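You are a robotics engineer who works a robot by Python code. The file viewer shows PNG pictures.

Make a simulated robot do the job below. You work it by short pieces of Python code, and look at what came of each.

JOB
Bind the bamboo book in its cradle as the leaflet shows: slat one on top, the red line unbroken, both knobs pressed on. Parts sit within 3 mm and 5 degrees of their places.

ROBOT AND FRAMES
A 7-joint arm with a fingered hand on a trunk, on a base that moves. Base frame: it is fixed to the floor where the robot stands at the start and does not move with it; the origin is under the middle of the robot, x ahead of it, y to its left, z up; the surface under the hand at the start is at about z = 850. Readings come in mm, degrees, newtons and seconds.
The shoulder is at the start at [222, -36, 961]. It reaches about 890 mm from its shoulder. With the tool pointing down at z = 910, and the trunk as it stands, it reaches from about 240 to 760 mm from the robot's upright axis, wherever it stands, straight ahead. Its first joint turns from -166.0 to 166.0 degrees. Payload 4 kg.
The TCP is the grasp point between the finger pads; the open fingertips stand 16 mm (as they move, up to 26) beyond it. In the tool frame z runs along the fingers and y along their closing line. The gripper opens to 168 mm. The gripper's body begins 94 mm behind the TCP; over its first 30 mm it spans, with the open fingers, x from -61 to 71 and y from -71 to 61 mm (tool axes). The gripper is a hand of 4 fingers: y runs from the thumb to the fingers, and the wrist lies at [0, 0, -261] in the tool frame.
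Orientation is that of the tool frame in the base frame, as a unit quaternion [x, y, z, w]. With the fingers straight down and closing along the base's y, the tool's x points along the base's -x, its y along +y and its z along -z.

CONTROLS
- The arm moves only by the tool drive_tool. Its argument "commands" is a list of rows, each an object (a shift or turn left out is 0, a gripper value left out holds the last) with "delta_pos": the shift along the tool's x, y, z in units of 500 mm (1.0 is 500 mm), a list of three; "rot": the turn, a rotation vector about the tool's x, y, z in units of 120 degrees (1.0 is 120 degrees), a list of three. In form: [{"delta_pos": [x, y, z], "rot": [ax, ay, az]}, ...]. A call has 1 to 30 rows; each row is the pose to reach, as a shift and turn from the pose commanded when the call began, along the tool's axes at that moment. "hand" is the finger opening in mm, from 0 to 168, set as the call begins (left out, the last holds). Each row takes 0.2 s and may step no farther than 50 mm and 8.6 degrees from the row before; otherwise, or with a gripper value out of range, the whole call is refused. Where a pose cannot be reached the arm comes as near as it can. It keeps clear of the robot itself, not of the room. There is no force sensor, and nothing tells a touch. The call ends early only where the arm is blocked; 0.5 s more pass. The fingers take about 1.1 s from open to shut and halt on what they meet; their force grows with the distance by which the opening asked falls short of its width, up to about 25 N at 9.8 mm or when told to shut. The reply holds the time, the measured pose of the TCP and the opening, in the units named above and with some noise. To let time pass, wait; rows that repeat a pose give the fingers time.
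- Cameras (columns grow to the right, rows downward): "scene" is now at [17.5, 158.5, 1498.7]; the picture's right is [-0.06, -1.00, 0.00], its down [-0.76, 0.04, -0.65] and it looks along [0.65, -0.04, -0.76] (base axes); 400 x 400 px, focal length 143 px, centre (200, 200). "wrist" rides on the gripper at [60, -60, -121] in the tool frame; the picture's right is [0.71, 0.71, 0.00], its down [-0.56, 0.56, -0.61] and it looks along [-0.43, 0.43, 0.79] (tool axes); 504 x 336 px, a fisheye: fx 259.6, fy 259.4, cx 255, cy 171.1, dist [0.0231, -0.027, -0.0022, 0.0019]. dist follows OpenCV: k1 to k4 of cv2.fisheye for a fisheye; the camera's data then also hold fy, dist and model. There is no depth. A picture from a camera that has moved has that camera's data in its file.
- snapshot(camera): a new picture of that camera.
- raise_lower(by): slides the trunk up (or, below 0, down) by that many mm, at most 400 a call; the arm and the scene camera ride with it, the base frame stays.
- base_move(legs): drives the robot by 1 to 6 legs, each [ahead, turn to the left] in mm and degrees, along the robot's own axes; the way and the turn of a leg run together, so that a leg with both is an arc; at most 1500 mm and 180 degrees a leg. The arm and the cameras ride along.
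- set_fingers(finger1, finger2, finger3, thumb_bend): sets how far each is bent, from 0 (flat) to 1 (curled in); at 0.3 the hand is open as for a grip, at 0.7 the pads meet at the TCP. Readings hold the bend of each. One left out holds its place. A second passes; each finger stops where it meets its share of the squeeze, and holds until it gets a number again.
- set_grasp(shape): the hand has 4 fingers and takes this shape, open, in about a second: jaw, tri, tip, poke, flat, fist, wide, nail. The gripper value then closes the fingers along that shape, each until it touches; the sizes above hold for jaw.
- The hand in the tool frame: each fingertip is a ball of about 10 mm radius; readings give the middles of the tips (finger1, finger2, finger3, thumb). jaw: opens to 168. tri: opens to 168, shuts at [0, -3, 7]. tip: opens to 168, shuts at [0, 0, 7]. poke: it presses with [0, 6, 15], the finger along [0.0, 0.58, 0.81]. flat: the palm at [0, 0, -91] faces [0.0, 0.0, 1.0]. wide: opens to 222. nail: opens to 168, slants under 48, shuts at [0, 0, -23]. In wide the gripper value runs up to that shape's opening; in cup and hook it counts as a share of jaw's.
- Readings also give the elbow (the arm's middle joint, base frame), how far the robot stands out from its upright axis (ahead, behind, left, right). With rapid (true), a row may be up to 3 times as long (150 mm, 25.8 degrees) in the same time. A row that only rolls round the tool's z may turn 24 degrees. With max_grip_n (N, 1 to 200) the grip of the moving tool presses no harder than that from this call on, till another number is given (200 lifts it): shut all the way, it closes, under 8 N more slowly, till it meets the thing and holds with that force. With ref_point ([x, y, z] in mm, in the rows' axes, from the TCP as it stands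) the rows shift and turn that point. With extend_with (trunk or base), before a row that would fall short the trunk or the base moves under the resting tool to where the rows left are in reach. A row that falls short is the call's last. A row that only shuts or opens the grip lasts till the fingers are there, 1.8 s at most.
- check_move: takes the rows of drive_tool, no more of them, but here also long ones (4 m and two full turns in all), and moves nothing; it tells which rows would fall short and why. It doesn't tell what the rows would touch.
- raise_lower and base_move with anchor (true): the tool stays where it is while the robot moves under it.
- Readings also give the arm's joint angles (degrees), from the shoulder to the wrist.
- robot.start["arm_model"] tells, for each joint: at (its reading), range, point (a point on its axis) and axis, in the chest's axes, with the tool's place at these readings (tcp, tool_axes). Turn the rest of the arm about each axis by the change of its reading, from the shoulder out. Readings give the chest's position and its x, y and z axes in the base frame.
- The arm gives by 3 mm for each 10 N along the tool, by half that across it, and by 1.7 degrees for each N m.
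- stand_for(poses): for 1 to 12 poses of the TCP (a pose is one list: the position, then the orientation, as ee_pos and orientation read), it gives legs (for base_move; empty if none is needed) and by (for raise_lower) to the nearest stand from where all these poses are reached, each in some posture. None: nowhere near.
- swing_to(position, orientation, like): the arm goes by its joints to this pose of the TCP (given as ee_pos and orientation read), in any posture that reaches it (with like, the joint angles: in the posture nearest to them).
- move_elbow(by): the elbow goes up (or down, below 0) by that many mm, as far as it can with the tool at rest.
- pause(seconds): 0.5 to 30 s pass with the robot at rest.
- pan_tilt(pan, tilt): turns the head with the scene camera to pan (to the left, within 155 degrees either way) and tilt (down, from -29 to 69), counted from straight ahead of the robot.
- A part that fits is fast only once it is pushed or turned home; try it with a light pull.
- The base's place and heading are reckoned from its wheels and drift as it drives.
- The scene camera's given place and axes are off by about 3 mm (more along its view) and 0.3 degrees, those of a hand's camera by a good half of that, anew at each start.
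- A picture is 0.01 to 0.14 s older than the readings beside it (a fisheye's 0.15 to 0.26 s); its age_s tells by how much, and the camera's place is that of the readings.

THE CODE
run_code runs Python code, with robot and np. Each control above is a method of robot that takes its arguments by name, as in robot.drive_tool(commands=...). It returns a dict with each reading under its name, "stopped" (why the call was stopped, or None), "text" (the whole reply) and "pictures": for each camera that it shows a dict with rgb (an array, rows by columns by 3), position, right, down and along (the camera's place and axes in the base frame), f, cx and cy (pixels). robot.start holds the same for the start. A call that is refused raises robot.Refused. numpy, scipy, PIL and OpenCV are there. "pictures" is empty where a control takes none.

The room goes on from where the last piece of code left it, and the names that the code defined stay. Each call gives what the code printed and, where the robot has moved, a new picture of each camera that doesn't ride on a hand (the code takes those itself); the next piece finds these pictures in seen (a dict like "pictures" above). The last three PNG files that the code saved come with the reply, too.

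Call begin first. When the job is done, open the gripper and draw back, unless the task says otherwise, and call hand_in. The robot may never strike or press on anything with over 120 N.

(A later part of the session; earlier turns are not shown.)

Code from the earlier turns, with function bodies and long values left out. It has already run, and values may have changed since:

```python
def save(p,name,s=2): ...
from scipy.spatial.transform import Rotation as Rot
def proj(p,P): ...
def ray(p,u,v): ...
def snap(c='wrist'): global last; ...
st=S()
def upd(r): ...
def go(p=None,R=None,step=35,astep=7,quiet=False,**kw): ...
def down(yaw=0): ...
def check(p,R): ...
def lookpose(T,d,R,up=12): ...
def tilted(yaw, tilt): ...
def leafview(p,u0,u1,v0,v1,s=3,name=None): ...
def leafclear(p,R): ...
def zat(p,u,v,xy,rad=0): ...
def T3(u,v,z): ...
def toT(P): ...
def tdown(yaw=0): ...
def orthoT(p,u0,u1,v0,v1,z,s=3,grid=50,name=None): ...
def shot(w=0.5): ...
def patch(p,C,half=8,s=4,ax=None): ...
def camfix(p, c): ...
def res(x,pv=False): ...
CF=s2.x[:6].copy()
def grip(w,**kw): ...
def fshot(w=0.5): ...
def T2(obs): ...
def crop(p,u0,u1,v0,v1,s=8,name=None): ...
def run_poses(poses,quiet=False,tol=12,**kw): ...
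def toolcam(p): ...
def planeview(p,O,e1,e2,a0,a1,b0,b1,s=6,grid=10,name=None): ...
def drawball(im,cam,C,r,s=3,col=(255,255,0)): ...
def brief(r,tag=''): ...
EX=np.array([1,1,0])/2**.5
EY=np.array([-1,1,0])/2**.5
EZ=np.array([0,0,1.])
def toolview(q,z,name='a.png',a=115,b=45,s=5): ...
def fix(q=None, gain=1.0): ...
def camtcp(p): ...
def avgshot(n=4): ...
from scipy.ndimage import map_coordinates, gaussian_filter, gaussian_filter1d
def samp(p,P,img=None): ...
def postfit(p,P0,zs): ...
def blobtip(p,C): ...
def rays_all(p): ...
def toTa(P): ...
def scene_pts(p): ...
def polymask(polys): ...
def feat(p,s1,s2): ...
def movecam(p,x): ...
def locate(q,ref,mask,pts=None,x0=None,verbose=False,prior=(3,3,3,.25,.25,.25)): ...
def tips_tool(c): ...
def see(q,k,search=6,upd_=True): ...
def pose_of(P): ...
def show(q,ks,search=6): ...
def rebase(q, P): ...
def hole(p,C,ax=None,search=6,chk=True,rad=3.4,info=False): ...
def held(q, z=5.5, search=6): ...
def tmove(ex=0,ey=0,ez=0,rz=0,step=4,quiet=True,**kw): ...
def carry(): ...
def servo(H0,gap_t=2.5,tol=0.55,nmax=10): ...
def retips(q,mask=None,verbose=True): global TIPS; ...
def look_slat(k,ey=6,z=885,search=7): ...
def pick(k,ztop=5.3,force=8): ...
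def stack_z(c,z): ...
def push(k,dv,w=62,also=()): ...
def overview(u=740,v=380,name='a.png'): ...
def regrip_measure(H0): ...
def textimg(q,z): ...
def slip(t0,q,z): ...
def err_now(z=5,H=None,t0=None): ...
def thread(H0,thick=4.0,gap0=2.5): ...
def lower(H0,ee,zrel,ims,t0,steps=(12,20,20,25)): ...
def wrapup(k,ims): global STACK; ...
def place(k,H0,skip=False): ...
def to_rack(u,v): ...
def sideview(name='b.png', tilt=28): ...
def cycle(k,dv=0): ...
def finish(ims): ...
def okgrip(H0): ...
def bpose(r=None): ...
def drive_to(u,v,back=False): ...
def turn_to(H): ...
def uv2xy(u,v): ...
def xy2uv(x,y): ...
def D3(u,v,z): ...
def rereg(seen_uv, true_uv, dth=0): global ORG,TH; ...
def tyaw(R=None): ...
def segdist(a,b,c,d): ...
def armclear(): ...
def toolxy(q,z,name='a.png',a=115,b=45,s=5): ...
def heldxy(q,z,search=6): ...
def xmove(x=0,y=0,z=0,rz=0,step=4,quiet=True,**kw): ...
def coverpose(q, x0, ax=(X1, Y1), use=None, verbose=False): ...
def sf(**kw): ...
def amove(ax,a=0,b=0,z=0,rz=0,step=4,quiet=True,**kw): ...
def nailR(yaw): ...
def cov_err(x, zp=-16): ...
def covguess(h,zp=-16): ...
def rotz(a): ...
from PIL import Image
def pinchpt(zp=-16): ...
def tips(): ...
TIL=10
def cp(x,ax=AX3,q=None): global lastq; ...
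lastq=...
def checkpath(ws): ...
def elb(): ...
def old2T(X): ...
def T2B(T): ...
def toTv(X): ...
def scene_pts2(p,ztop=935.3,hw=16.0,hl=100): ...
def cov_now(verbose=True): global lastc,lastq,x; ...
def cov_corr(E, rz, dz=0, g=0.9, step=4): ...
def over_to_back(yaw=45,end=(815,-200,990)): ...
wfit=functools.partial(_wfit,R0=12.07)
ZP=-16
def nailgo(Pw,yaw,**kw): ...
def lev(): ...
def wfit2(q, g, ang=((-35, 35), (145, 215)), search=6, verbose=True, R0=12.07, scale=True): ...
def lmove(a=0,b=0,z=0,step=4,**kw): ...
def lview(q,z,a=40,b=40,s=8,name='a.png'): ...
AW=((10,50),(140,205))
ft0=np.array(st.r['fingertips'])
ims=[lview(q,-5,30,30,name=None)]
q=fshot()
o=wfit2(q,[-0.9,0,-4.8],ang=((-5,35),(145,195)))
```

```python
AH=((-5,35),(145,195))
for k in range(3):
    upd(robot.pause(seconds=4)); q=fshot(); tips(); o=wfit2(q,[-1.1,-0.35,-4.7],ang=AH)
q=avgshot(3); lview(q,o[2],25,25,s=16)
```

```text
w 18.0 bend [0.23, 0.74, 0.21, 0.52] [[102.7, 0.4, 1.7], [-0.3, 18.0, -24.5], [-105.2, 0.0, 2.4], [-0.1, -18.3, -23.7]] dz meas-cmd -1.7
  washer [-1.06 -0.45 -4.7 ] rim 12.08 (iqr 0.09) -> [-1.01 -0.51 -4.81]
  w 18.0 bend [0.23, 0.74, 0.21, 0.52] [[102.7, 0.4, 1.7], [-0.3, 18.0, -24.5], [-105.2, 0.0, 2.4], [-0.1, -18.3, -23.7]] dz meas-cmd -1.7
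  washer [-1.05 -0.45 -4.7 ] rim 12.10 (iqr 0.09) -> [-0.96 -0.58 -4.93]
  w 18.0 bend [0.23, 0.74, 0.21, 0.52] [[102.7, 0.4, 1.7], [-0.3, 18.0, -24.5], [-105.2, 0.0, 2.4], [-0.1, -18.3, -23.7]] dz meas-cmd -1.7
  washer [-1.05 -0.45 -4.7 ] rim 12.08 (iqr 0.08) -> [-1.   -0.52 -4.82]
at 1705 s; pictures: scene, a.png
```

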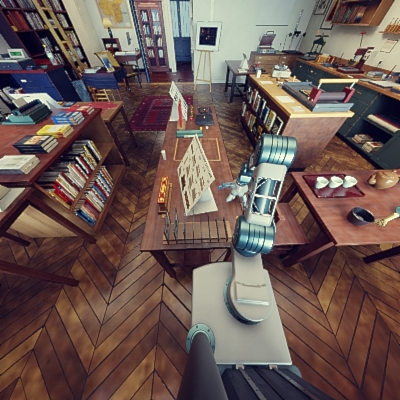

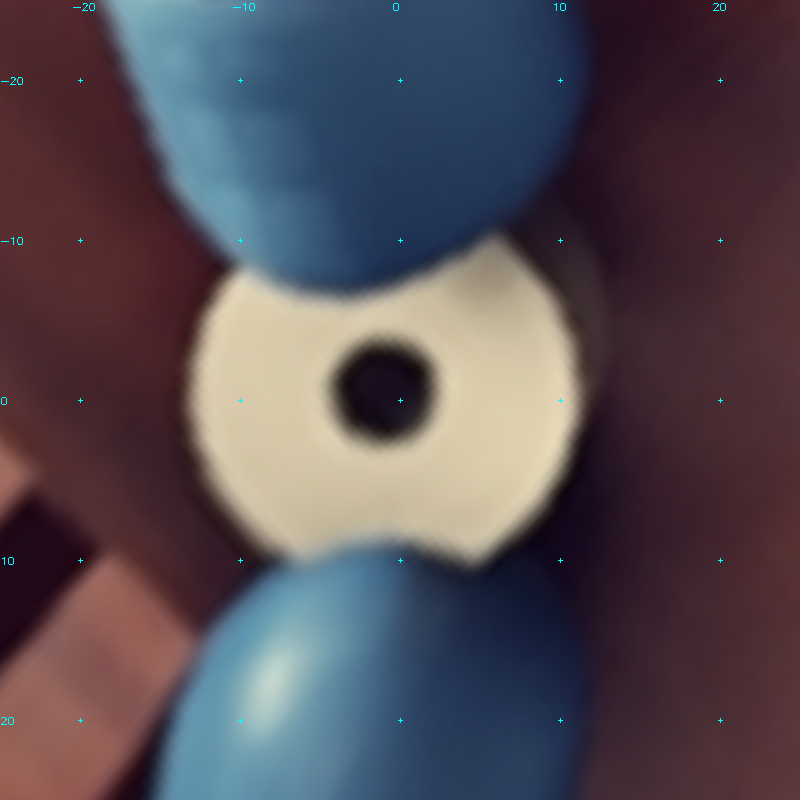

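```python
W0=o.copy()
def wchk():
    global lastq
    lastq=fshot(); r=wfit2(lastq,W0,ang=AH,search=3); print('   at',toT(pinchpt()),'w',st.r['width'],'clear',round(armclear()))
    if st.r['width']<14 or (r is not None and np.abs(r-W0)[:2].max()>2): raise RuntimeError('washer moved')
nailgo(T3(846,-186,920),-45,step=8); wchk()
for P,yw in [((850,-240,1060),-45),((830,-300,1215),-45),((650,-330,1220),-45),((440,-300,1215),-35),((420,-235,1060),-30),((419.2,-231,1000),-30)]:
    nailgo(T3(*P),yw,step=16,astep=4); wchk()
q=avgshot(3); fix(q); save(q,'w.png',3); tips()
```

```text
no washer hole
   at [ 846. -186.  920.] w 0.1 clear 182
Traceback (most recent call last):
  File "code149", line 6, in <module>
    nailgo(T3(846,-186,920),-45,step=8); wchk()
                                         ~~~~^^
  File "code149", line 5, in wchk
    if st.r['width']<14 or (r is not None and np.abs(r-W0)[:2].max()>2): raise RuntimeError('washer moved')
                                                                         ^^^^^^^^^^^^^^^^^^^^^^^^^^^^^^^^^^
RuntimeError: washer moved
at 1707 s; pictures: scene
```

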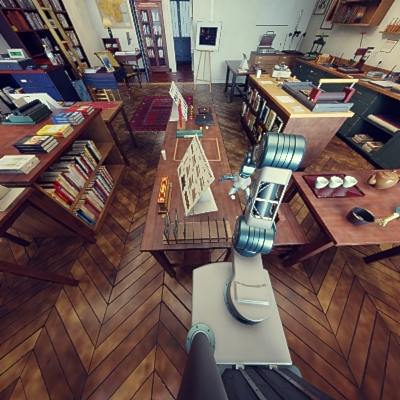

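```python
tips(); save(lastq,'w.png',3)
orthoT(lastq,760,900,-280,-100,858,s=5,grid=20,name='a.png')
```

```text
w 0.1 bend [0.15, 0.78, 0.15, 0.6] [[112.6, -0.1, -3.2], [-0.2, 8.5, -22.8], [-112.4, 0.0, -4.0], [0.7, -6.9, -22.8]] dz meas-cmd -0.6
at 1707 s; pictures: w.png, a.png
```

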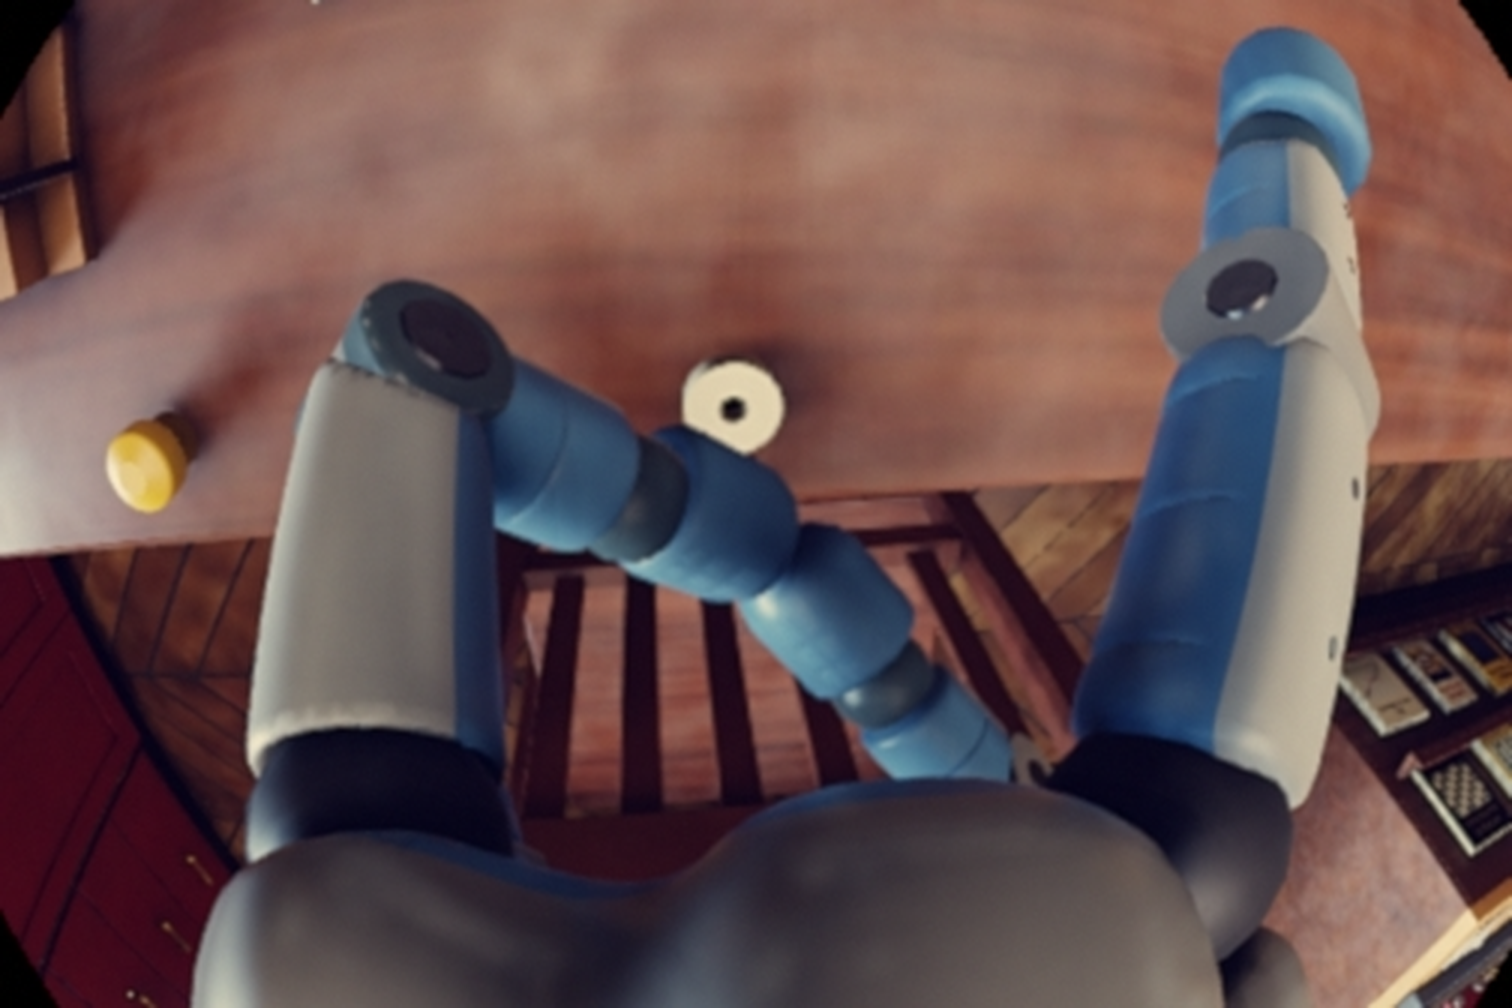

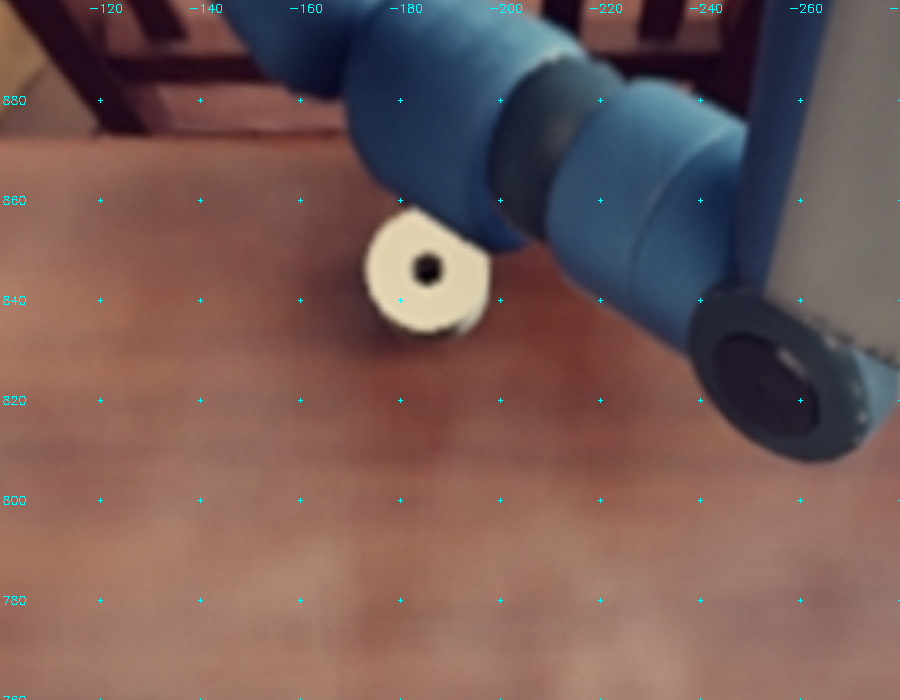

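```python
def nail_down(Pw,yaw,w=35,press=0.8):
    global o,q
    grip(w,max_grip_n=15); upd(robot.pause(seconds=0.5))
    nailgo(Pw+[0,0,14],yaw,step=8); q=fshot(); fix(q,0.5); o=wfit2(q,[0,0,14],ang=AW)
    lmove(o[0]+0.9,o[1],o[2]-2); q=fshot(); o=wfit2(q,[-0.9,0,2],ang=AW)
    ft0=np.array(st.r['fingertips']); prev=o[2]
    for k in range(7):
        dz=min(max(o[2]+4.0,1.3),3); lmove((o[0]+0.9)*.7,o[1]*.7,dz,step=2); q=fshot(); o=wfit2(q,[-0.9,0,o[2]-dz],ang=AW)
        if np.abs(np.array(st.r['fingertips'])-ft0).max()>0.4 or (o[2]<-4.3 and prev<-4.3): break
        prev=o[2]
    if press: lmove(0,0,press)
    tips(); print('   pinch z',round(pinchpt()[2],1))
def wm(tag=''):
    global lastq,o
    lastq=fshot(); print(tag,end=''); r=wfit2(lastq,[-1,-0.4,-4.7],ang=AH,search=4); ft=st.r['fingertips']; print('      tips',ft[1],ft[3],'side',ft[0][0],ft[2][0],'z',round(pinchpt()[2],1),round(st.mp[2]-st.p[2],1))
    return r
nail_down(T3(846.3,-185.3,858),-45)
grip(0,max_grip_n=5); tips()
go(st.p+[0,0,6],step=6,quiet=True); wm('lift')
sf(finger1=0,finger3=0); wm('frozen')
for k in range(3):
    go(st.p+[0,0,3],step=3,quiet=True); r=wm('up'); 
    if r is None or r[2]>-2.5: break
    go(st.p+[0,0,-2],step=3,quiet=True); wm('down')
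lview(lastq,-4.7,25,25,s=16)
```

```text
washer [-1.1  -0.87 14.  ] rim 12.19 (iqr 0.10) -> [-0.67 -1.46 12.76]
  washer [-0.47 -0.54  2.  ] rim 11.96 (iqr 0.11) -> [-0.85  0.01  3.02]
  washer [-1.21 -1.22  0.02] rim 12.03 (iqr 0.13) -> [-1.36 -1.    0.42]
  washer [-0.7  -0.23 -2.58] rim 12.08 (iqr 0.08) -> [-0.64 -0.31 -2.71]
  washer [-0.11  0.75 -4.01] rim 12.05 (iqr 0.19) -> [-0.19  0.86 -3.81]
  washer [-1.68 -0.4  -5.11] rim 12.09 (iqr 0.11) -> [-1.61 -0.5  -5.29]
  w 35.0 bend [0.05, 0.69, 0.05, 0.45] [[124.0, 0.1, -12.8], [-0.6, 26.7, -23.7], [-123.6, 0.2, -11.8], [-0.3, -27.4, -24.3]] dz meas-cmd 1.9
   pinch z 851.5
  w 21.4 bend [0.05, 0.73, 0.05, 0.5] [[124.0, 0.1, -12.8], [-0.5, 20.6, -24.5], [-123.6, 0.2, -11.8], [0.4, -18.3, -24.0]] dz meas-cmd 1.4
lift  washer [-0.72 -1.45 -4.7 ] rim 11.53 (iqr 0.19) -> [-2.73  1.37  0.38]
      tips [0.4, 16.7, -25.2] [-0.1, -16.5, -24.4] side 107.2 -107.7 z 857.5 0.4
{'finger1': 0, 'finger3': 0} fingers 99.7 [0.15, 0.74, 0.12, 0.53] [[112.6, 0.4, -1.9], [-0.6, 16.9, -23.6], [-116.3, 0.1, -5.9], [-0.1, -16.5, -24.4]]
frozen  no washer hole
      tips [-0.6, 16.9, -23.6] [-0.1, -16.5, -24.4] side 112.6 -116.3 z 857.5 0.6
up  no washer hole
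      tips [-0.6, 16.9, -23.6] [-0.1, -16.5, -24.4] side 112.6 -116.3 z 860.5 -2.4
at 1722 s; pictures: scene, a.png
```

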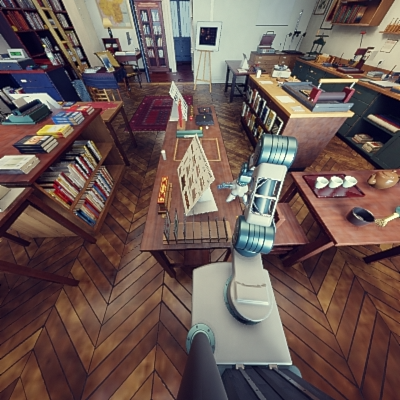

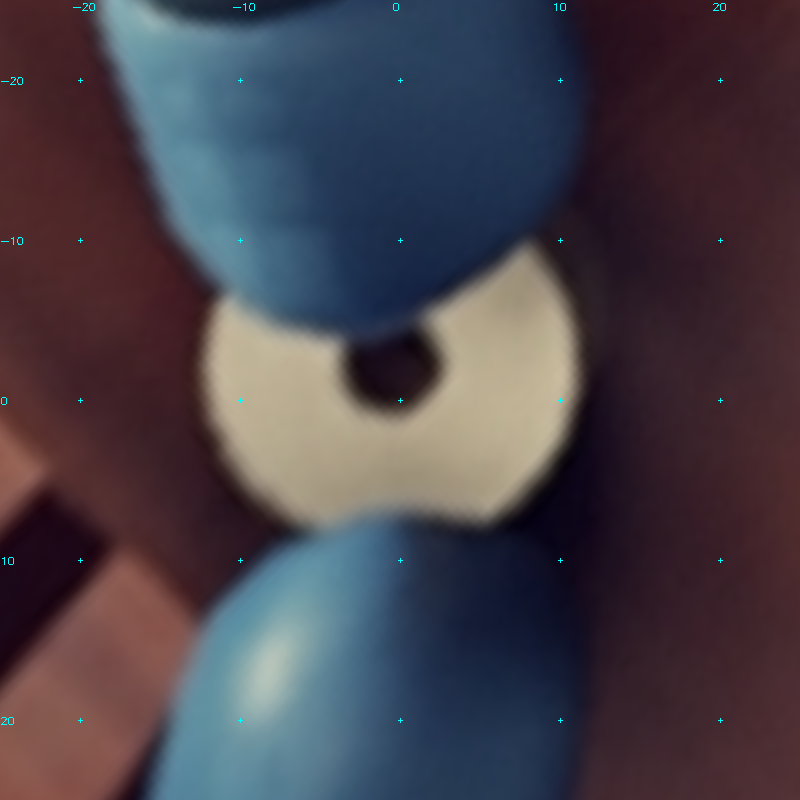

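```python
def reopen():
    go(st.p+[0,0,12],step=6,quiet=True); upd(robot.set_grasp(shape='nail'))
go(st.p+[0,0,35],step=8,quiet=True); upd(robot.set_grasp(shape='nail'))
nail_down(T3(846.3,-185.3,858),-45,w=33,press=0.5)
grip(0,max_grip_n=3); wm('shut'); upd(robot.pause(seconds=1)); wm('wait')
go(st.p+[0,0,6],step=3,quiet=True); r=wm('lift')
for k in range(4):
    if r is None or r[2]>-2.5: break
    go(st.p+[0,0,3],step=3,quiet=True); r=wm('up'); 
    go(st.p+[0,0,-3],step=3,quiet=True); r=wm('down')
lview(lastq,-4.7,25,25,s=16)
```

```text
washer [ 2.6 -3.1 14. ] rim 12.29 (iqr 0.17) -> [ 3.32 -4.18 11.67]
  washer [-0.8  -0.67  2.  ] rim 11.94 (iqr 0.10) -> [-1.27 -0.01  3.24]
  washer [-1.16  0.26  0.24] rim 12.02 (iqr 0.20) -> [-1.33  0.5   0.69]
  washer [-1.18  0.37 -2.31] rim 12.06 (iqr 0.09) -> [-1.22  0.43 -2.21]
  washer [-1.97  0.19 -4.  ] rim 12.14 (iqr 0.09) -> [-1.7  -0.19 -4.67]
  washer [-0.78  0.18 -5.97] rim 11.95 (iqr 0.17) -> [-1.21  0.79 -4.9 ]
  w 33.2 bend [0.05, 0.7, 0.04, 0.45] [[123.9, -0.1, -12.3], [0.1, 26.4, -24.0], [-123.7, -0.6, -12.8], [-0.2, -26.0, -23.8]] dz meas-cmd 1.2
   pinch z 852.1
shut  washer [-0.66  0.39 -4.7 ] rim 12.10 (iqr 0.13) -> [-0.56  0.24 -4.95]
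      tips [0.4, 18.5, -23.9] [0.6, -17.7, -23.5] side 120.3 -120.0 z 852.1 0.4
wait  washer [-0.82  0.58 -4.7 ] rim 12.19 (iqr 0.06) -> [-0.41 -0.02 -5.75]
      tips [0.4, 18.5, -23.9] [0.6, -17.7, -23.5] side 112.0 -117.8 z 852.1 0.6
lift  washer [-0.45 -0.   -4.7 ] rim 12.08 (iqr 0.05) -> [-0.41 -0.06 -4.79]
      tips [0.4, 18.5, -23.9] [-0.9, -17.8, -23.2] side 112.0 -117.8 z 858.1 -0.2
up  washer [-0.44 -0.02 -4.7 ] rim 12.09 (iqr 0.09) -> [-0.36 -0.12 -4.89]
      tips [0.4, 18.5, -23.9] [-0.9, -17.8, -23.2] side 112.0 -117.8 z 861.1 0.4
down  washer [-0.45  0.   -4.7 ] rim 12.08 (iqr 0.06) -> [-0.41 -0.06 -4.82]
      tips [0.4, 18.5, -23.9] [-0.9, -17.8, -23.2] side 112.0 -117.8 z 858.1 0.9
up  washer [-0.44 -0.01 -4.7 ] rim 12.09 (iqr 0.09) -> [-0.36 -0.12 -4.9 ]
      tips [0.4, 18.5, -23.9] [-0.2, -18.1, -24.8] side 112.0 -117.8 z 861.1 0.0
down  washer [ 1.08 -2.04 -4.7 ] rim 11.35 (iqr 0.28) -> [-1.54  1.76  2.23]
      tips [0.0, 15.8, -24.5] [0.3, -16.1, -24.3] side 118.7 -119.9 z 858.1 0.4
at 1743 s; pictures: scene, a.png
```

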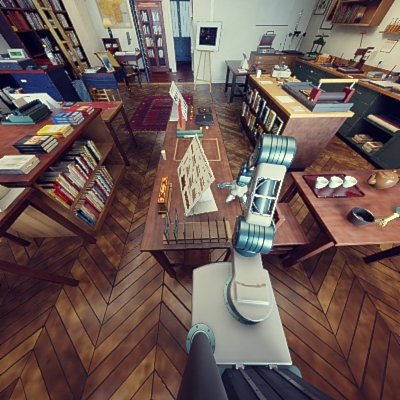

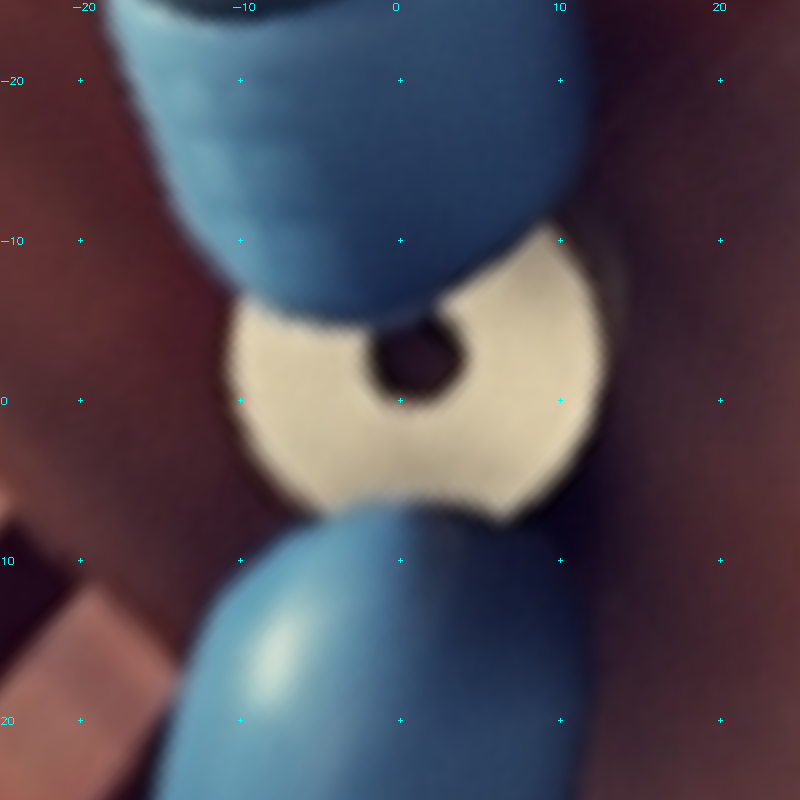

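```python
go(st.p+[0,0,30],step=8,quiet=True); upd(robot.set_grasp(shape='nail'))
nail_down(T3(845.5,-186,858),-45,w=33,press=0.5)
grip(0,max_grip_n=3); wm('shut')
sf(finger1=0,finger3=0); wm('frozen')
go(st.p+[0,0,5],step=3,quiet=True); r=wm('lift')
for k in range(8):
    if r is None or r[2]>-2.5: break
    go(st.p+[0,0,3],step=3,quiet=True); go(st.p+[0,0,-3],step=3,quiet=True); r=wm('updown')
lview(lastq,-4.7,25,25,s=16)
```

```text
washer [ 1.95 -1.38 14.  ] rim 12.11 (iqr 0.10) -> [ 2.09 -1.6  13.55]
  washer [-0.21  0.44  2.  ] rim 12.01 (iqr 0.12) -> [-0.43  0.76  2.59]
  washer [-1.5   0.15 -0.41] rim 12.17 (iqr 0.13) -> [-1.14 -0.37 -1.36]
  washer [-1.7  -0.02 -4.  ] rim 11.99 (iqr 0.12) -> [-1.98  0.37 -3.31]
  washer [-1.08 -0.4  -4.61] rim 12.06 (iqr 0.14) -> [-1.11 -0.35 -4.52]
  washer [-0.17 -0.09 -5.82] rim 11.95 (iqr 0.06) -> [-0.61  0.54 -4.71]
  w 33.4 bend [0.05, 0.7, 0.05, 0.45] [[124.5, -0.2, -13.0], [-0.3, 26.2, -23.9], [-124.3, -0.2, -12.1], [-0.2, -25.8, -24.2]] dz meas-cmd 0.3
   pinch z 852.2
shut  washer [-0.64  0.1  -4.7 ] rim 12.17 (iqr 0.09) -> [-0.28 -0.43 -5.63]
      tips [0.4, 19.5, -24.9] [0.4, -19.2, -25.4] side 117.7 -119.4 z 852.2 -0.1
{'finger1': 0, 'finger3': 0} fingers 106.5 [0.09, 0.74, 0.08, 0.51] [[119.3, 0.2, -8.2], [0.5, 17.7, -24.0], [-119.4, -0.2, -9.8], [-0.6, -18.9, -23.7]]
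frozen  washer [-0.74 -0.02 -4.7 ] rim 12.19 (iqr 0.08) -> [-0.31 -0.64 -5.79]
      tips [0.5, 17.7, -24.0] [-0.6, -18.9, -23.7] side 119.0 -120.3 z 852.2 0.3
lift  washer [-0.16 -0.45 -4.7 ] rim 12.05 (iqr 0.09) -> [-0.23 -0.35 -4.52]
      tips [-0.8, 18.9, -23.6] [-0.7, -18.8, -24.0] side 123.1 -122.3 z 857.2 0.2
updown  washer [-0.15 -0.44 -4.7 ] rim 12.05 (iqr 0.09) -> [-0.2  -0.37 -4.56]
      tips [-0.8, 18.9, -23.6] [-0.7, -18.8, -24.0] side 123.1 -122.3 z 857.2 -0.9
updown  washer [-0.15 -0.43 -4.7 ] rim 12.04 (iqr 0.12) -> [-0.27 -0.27 -4.41]
      tips [-0.8, 18.9, -23.6] [-0.7, -18.8, -24.0] side 123.1 -122.3 z 857.2 -1.4
updown  washer [-0.19 -0.49 -4.7 ] rim 12.07 (iqr 0.11) -> [-0.18 -0.52 -4.74]
      tips [-0.8, 18.9, -23.6] [-0.7, -18.8, -24.0] side 123.1 -122.3 z 857.2 -1.5
updown  washer [-0.18 -0.48 -4.7 ] rim 12.06 (iqr 0.11) -> [-0.21 -0.44 -4.62]
      tips [-0.8, 18.9, -23.6] [-0.7, -18.8, -24.0] side 123.1 -122.3 z 857.2 0.4
updown  washer [-0.16 -0.47 -4.7 ] rim 12.05 (iqr 0.10) -> [-0.22 -0.38 -4.55]
      tips [-0.8, 18.9, -23.6] [-0.7, -18.8, -24.0] side 123.1 -122.3 z 857.2 -1.4
updown  washer [-0.15 -0.45 -4.7 ] rim 12.06 (iqr 0.11) -> [-0.2  -0.39 -4.58]
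      tips [-0.8, 18.9, -23.6] [-0.7, -18.8, -24.0] side 123.1 -122.3 z 857.2 -2.4
updown  washer [-0.15 -0.45 -4.7 ] rim 12.06 (iqr 0.10) -> [-0.19 -0.39 -4.59]
      tips [-0.8, 18.9, -23.6] [-0.7, -18.8, -24.0] side 123.1 -122.3 z 857.2 -0.9
updown  washer [-0.14 -0.46 -4.7 ] rim 12.06 (iqr 0.11) -> [-0.19 -0.38 -4.57]
      tips [-0.8, 18.9, -23.6] [-0.7, -18.8, -24.0] side 123.1 -122.3 z 857.2 -1.2
at 1772 s; pictures: scene, a.png
```

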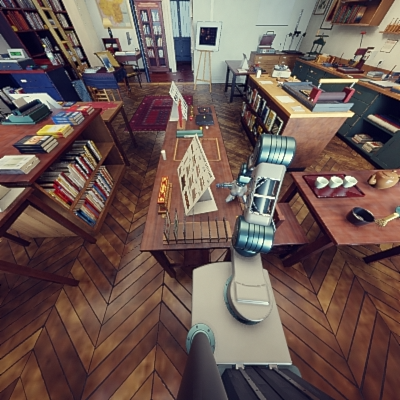

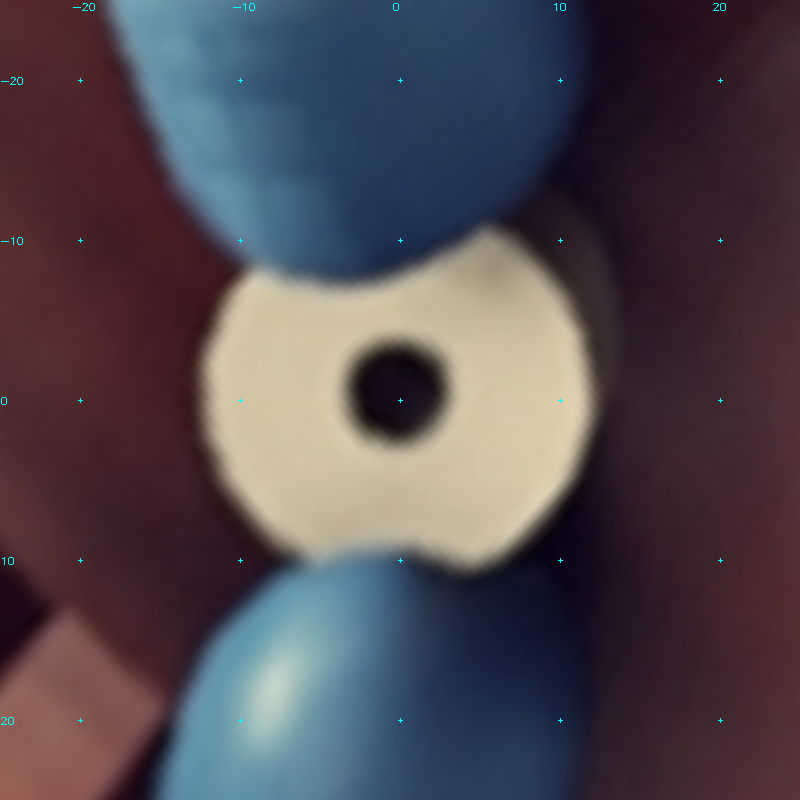

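```python
for k in range(3):
    p0=st.p.copy(); R0_=st.R
    run_poses([(p0+D3(0,d,z),R0_) for d,z in [(20,0),(40,4),(20,0),(0,6),(0,0),(20,6),(0,0)]],quiet=True); r=wm('shake')
    if r is None or r[2]>-2.5: break
    P=pinchpt(); nailgo(P,-33,astep=6); nailgo(P,-45,astep=6); r=wm('turn')
    if r is None or r[2]>-2.5: break
```

```text
shake  washer [-0.1  -0.45 -4.7 ] rim 12.06 (iqr 0.10) -> [-0.11 -0.42 -4.65]
      tips [-0.8, 18.9, -23.6] [0.1, -18.7, -23.6] side 123.1 -122.3 z 857.2 -0.5
turn  washer [-0.1  -0.47 -4.7 ] rim 12.06 (iqr 0.05) -> [-0.14 -0.42 -4.6 ]
      tips [-0.8, 18.9, -23.6] [0.1, -18.7, -23.6] side 123.1 -122.3 z 857.2 -0.6
shake  washer [-0.06 -0.47 -4.7 ] rim 12.05 (iqr 0.10) -> [-0.12 -0.37 -4.53]
      tips [-0.8, 18.9, -23.6] [0.1, -18.7, -23.6] side 123.1 -122.3 z 857.2 -1.0
turn  washer [-0.06 -0.48 -4.7 ] rim 12.06 (iqr 0.08) -> [-0.1  -0.42 -4.6 ]
      tips [-0.8, 18.9, -23.6] [0.1, -18.7, -23.6] side 123.1 -122.3 z 857.2 -1.3
shake  washer [-3.09  4.14 -4.7 ] rim 11.48 (iqr 4.00) -> [-5.42  7.52  0.89]
      tips [0.0, 16.0, -25.5] [0.1, -18.7, -23.6] side 123.4 -125.2 z 857.2 1.1
at 1783 s; pictures: scene
```

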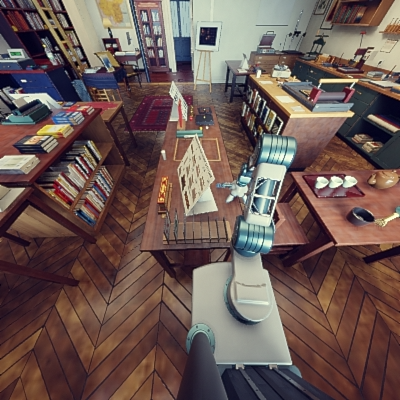

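```python
save(lastq,'b.png',2)
go(st.p+[0,0,45],step=8,quiet=True); upd(robot.set_grasp(shape='jaw')); grip(130,max_grip_n=20)
go(T3(830,-290,990),tdown(45),step=15,astep=7,quiet=True); q=avgshot(3); fix(q); save(q,'w.png',3); print(armclear())
orthoT(q,660,900,-380,-120,850,s=4,grid=20,name='a.png')
```

```text
137.11954172645943
at 1791 s; pictures: scene, b.png, w.png, a.png
```

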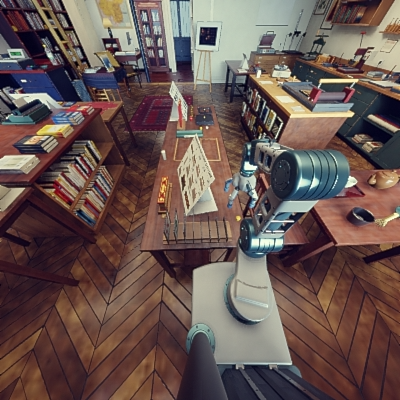

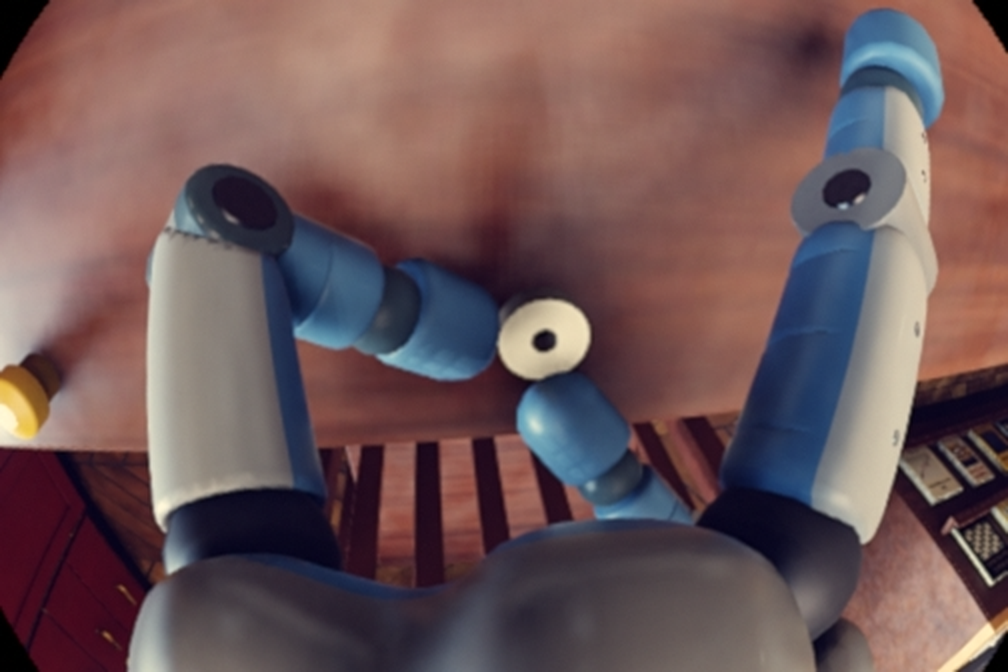

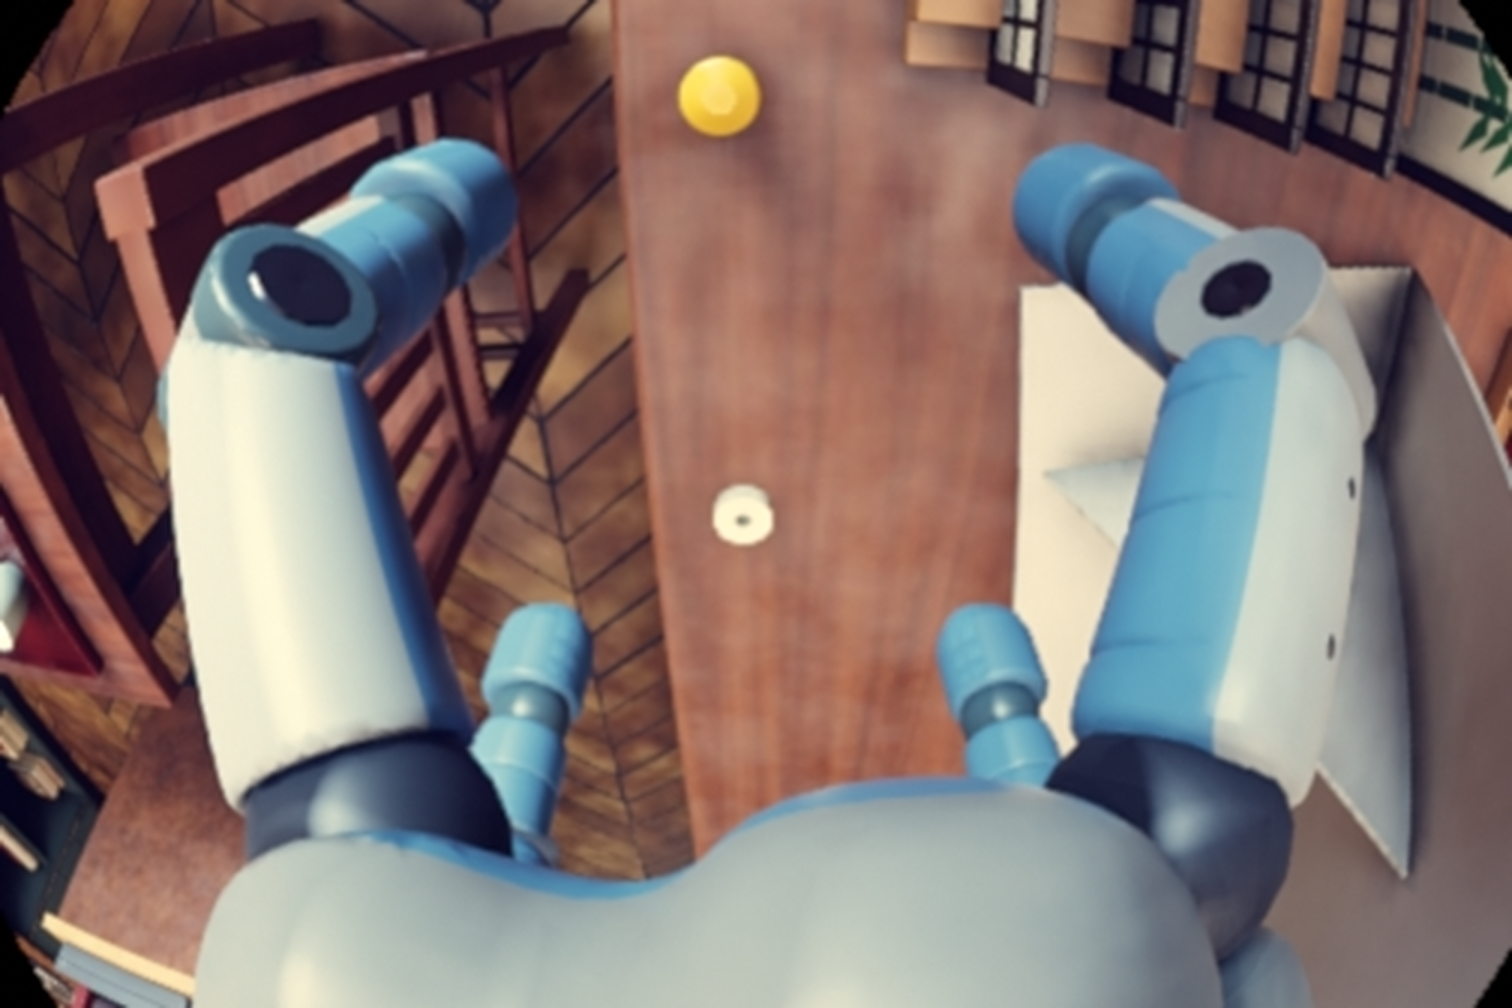

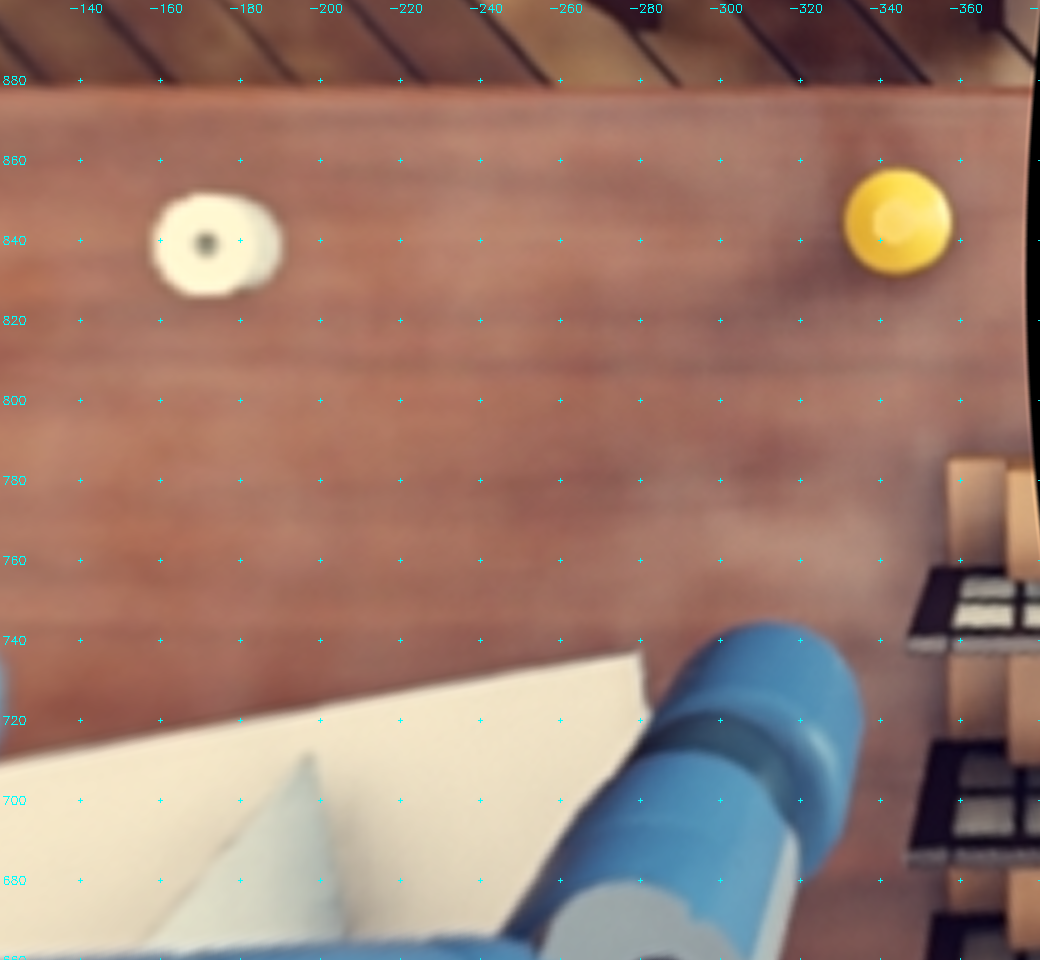

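```python
grip(80); go(T3(843,-300,940),tdown(45),step=12,quiet=True); qk1=avgshot(3)
go(T3(843,-347,905),tdown(45),step=10,quiet=True); qk2=avgshot(3); print(elb(),armclear())
go(T3(843,-380,905),tdown(45),step=10,quiet=True) if False else None
save(qk2,'w.png',3)
Image.fromarray(np.hstack([orthoT(qk1,820,866,-375,-325,875,s=12,grid=5),orthoT(qk2,820,866,-375,-325,875,s=12,grid=5)])).save('a.png')
planeview(qk2,T3(843,-347,0),D3(-1,0,0),[0,0,-1],-25,25,-900,-825,s=12,grid=5,name='b.png')
```

```text
[ 850. -550. 1369.] 163.82083664679377
at 1797 s; pictures: scene, w.png, a.png, b.png
```

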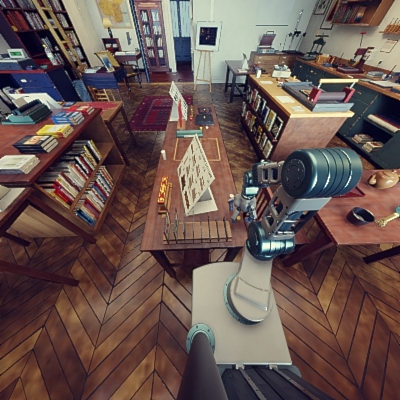

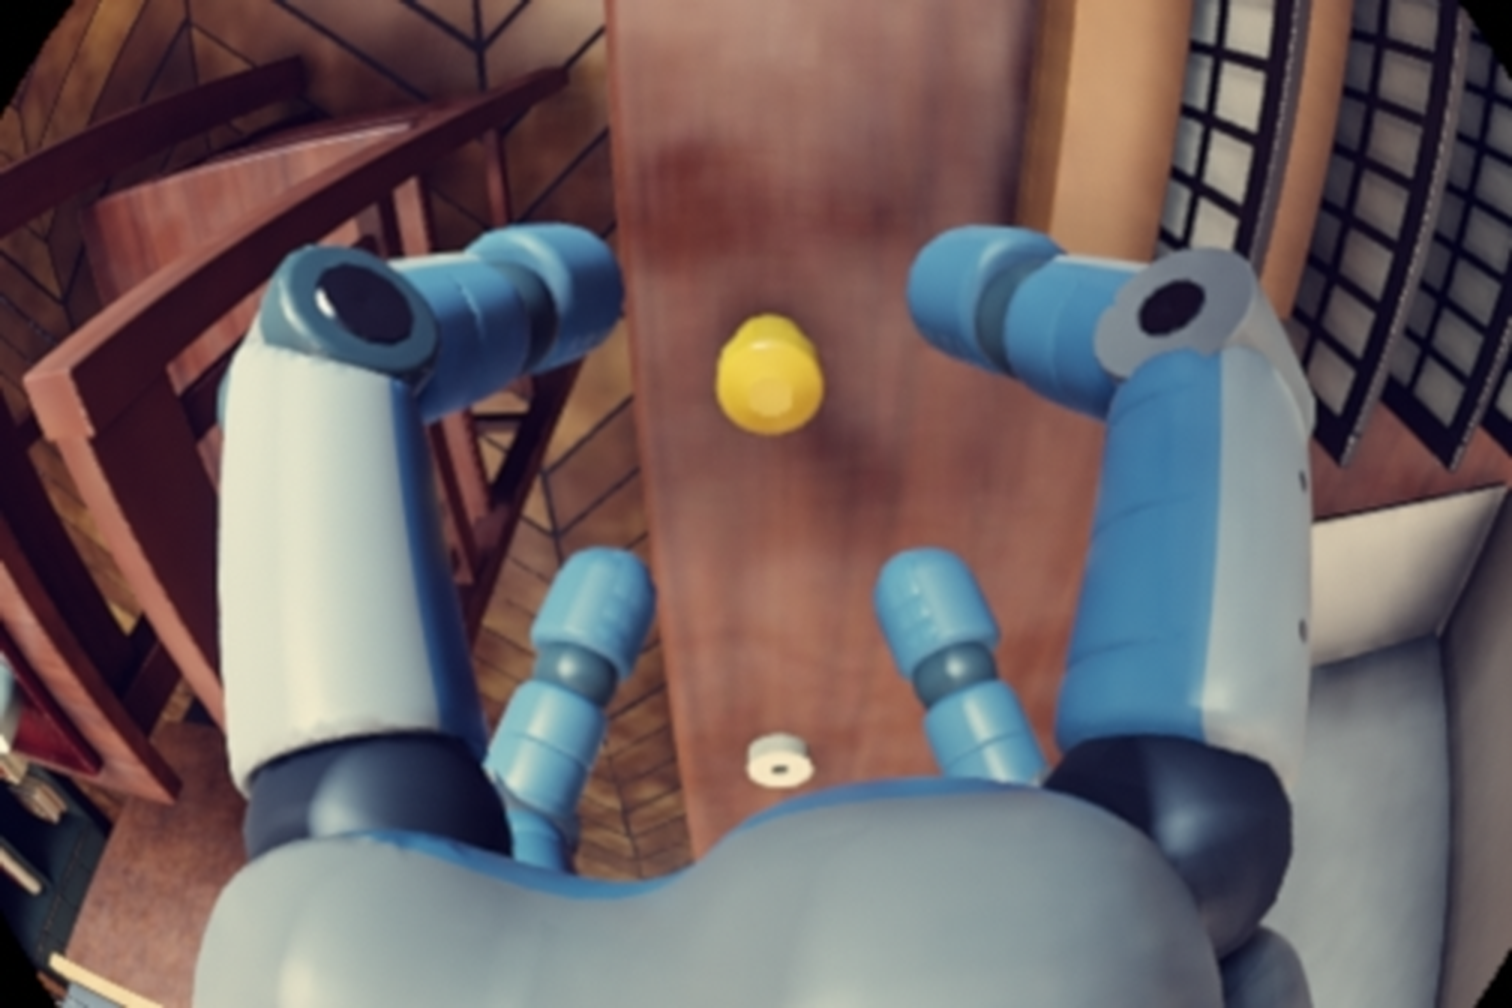

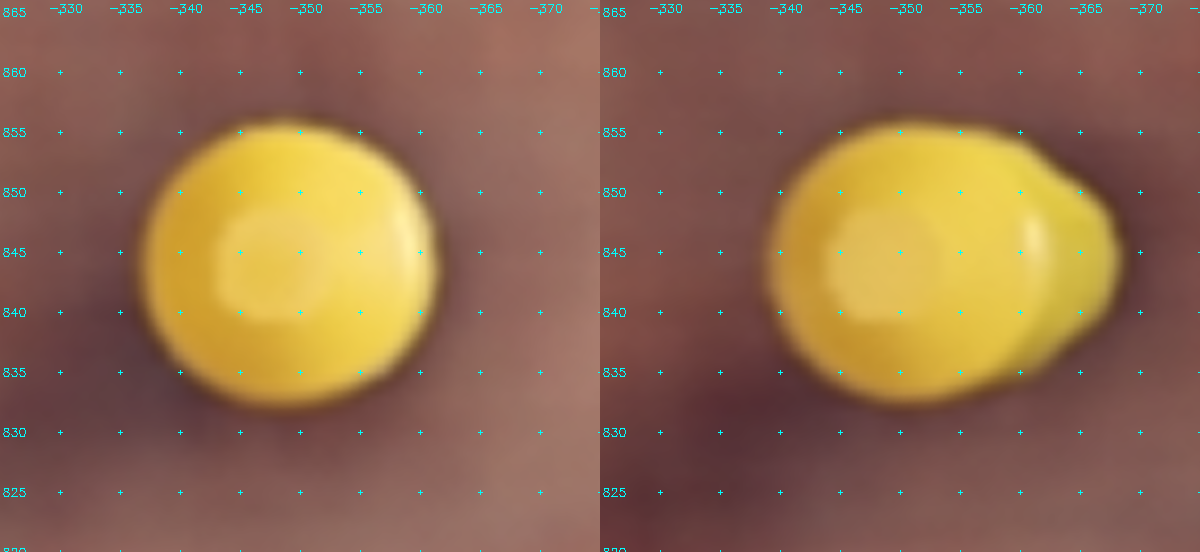

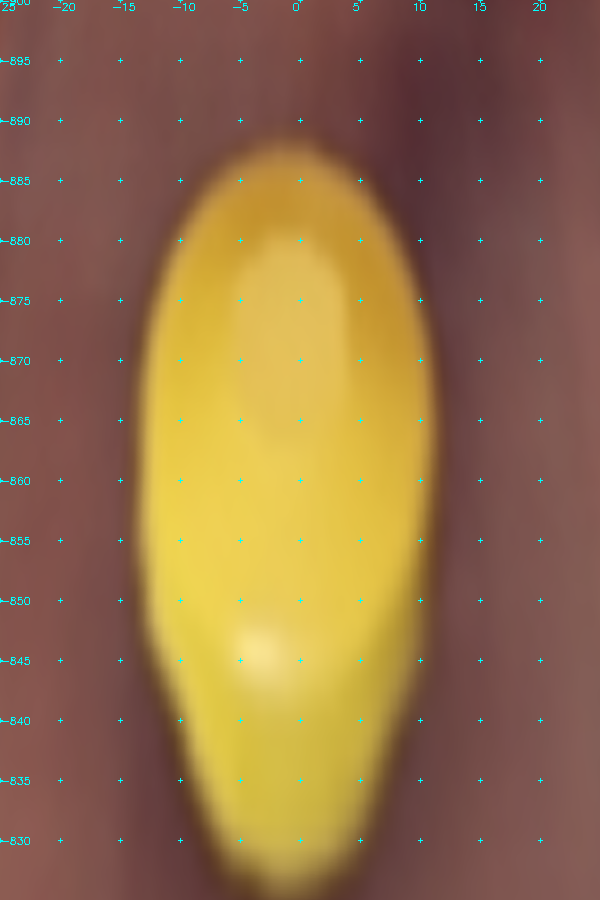

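```python
def cage_at(uv,yaw=45):
    global o,q
    grip(40,max_grip_n=15); go(T3(*uv,884),tdown(yaw),step=15,quiet=True); q=fshot(); fix(q,0.5); zz=toT(st.p)[2]-858
    o,R,zr=wfit(q,[0,0,zz]); tmove(o[0],o[1],zr-15,step=4); q=fshot(); o,R,zr=wfit(q,[0,0,15])
    tmove(o[0],o[1],zr-10.6,step=2); q=fshot(); o,R,zr=wfit(q,[0,0,10.6]); grip(27); upd(robot.pause(seconds=0.5)); tips()
go(T3(843,-330,930),step=10,quiet=True); go(T3(839,-178.5,915),step=20,quiet=True)
cage_at((839,-178.5))
p0=toT(st.p)
for k in range(1,5):
    go(T3(p0[0]+(841-p0[0])*k/4,p0[1]+(-298-p0[1])*k/4,p0[2]),step=4,quiet=True); q=fshot(); r=wfit(q,[0,-4,10.6],ang=(60,120))
    if r is None: break
grip(42); upd(robot.pause(seconds=0.5)); q=fshot(); o,R,zr=wfit(q,[0,-4,10.6]); WA=st.p+st.R.apply(EX*o[0]+EY*o[1]+EZ*o[2]); print(toT(WA)); save(q,'w.png',2)
```

```text
washer [ 0.34 -0.99 26.05] rim 12.07 (iqr 0.19) -> z 26.1
  washer [ 0.19 -0.44 15.  ] rim 12.17 (iqr 0.10) -> z 13.9
  washer [ 0.07 -0.54 10.6 ] rim 12.13 (iqr 0.11) -> z 9.9
  w 27.0 bend [0.63, 0.63, 0.63, 0.64] [[22.6, -0.4, 6.6], [0.1, 23.2, 7.3], [-24.4, 0.1, 6.6], [-0.8, -22.9, 7.5]] dz meas-cmd -1.3
  washer [-0.05  4.75 10.6 ] rim 11.90 (iqr 0.12) -> z 12.5
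  washer [ 0.    4.72 10.6 ] rim 11.86 (iqr 0.14) -> z 12.9
  washer [-0.03  4.63 10.6 ] rim 11.89 (iqr 0.16) -> z 12.5
  washer [-0.05  4.64 10.6 ] rim 11.86 (iqr 0.14) -> z 12.9
  washer [-0.08  4.53 10.6 ] rim 12.05 (iqr 0.17) -> z 10.9
[ 841.08 -293.47  859.08]
at 1819 s; pictures: scene, w.png
```

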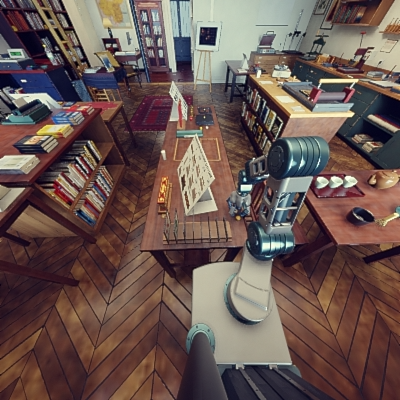

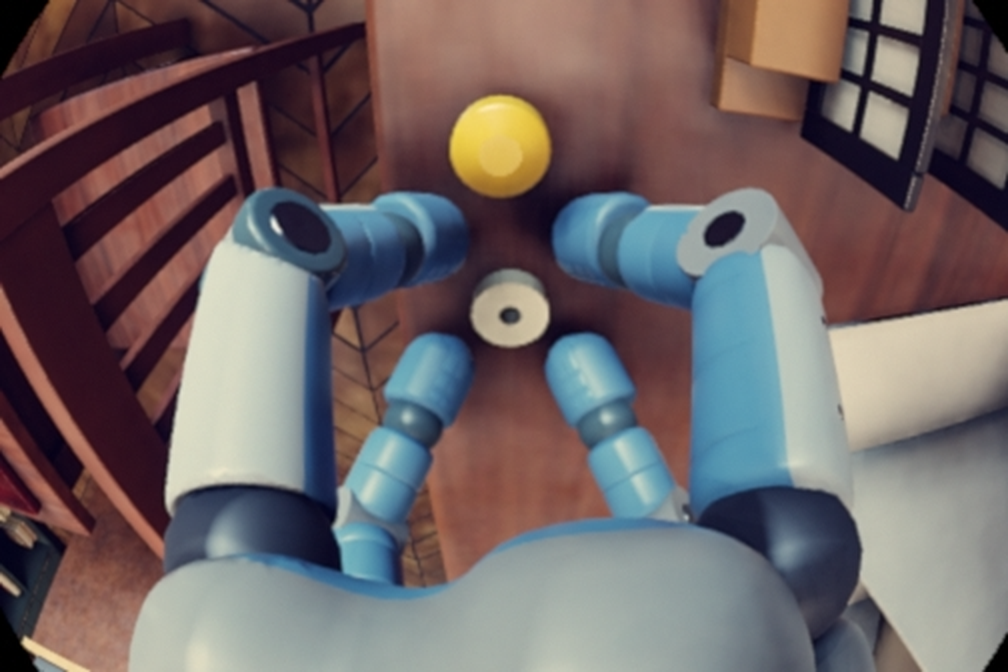

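```python
qk3=q
go(st.p+[0,0,75],step=12,quiet=True)
nailgo(T3(843,-310,965),-45,step=12,astep=7); print(elb(),armclear())
upd(robot.set_grasp(shape='nail')); grip(45,max_grip_n=15)
nailgo(T3(844,-347.5,925),-45,step=10); qk4=avgshot(3); fix(qk4,0.5); save(qk4,'w.png',3)
nailgo(T3(844,-347.5,890),-45,step=6); qk5=avgshot(3); save(qk5,'a.png',3); tips(); print(elb(),armclear())
```

```text
[ 835. -569. 1369.] 171.93927209321
  w 45.3 bend [0.05, 0.65, 0.05, 0.45] [[123.8, -0.1, -12.3], [0.0, 31.9, -23.0], [-123.9, 0.1, -12.9], [-0.2, -31.9, -22.6]] dz meas-cmd -0.3
[ 901. -547. 1360.] 198.49790984647206
at 1831 s; pictures: scene, w.png, a.png
```

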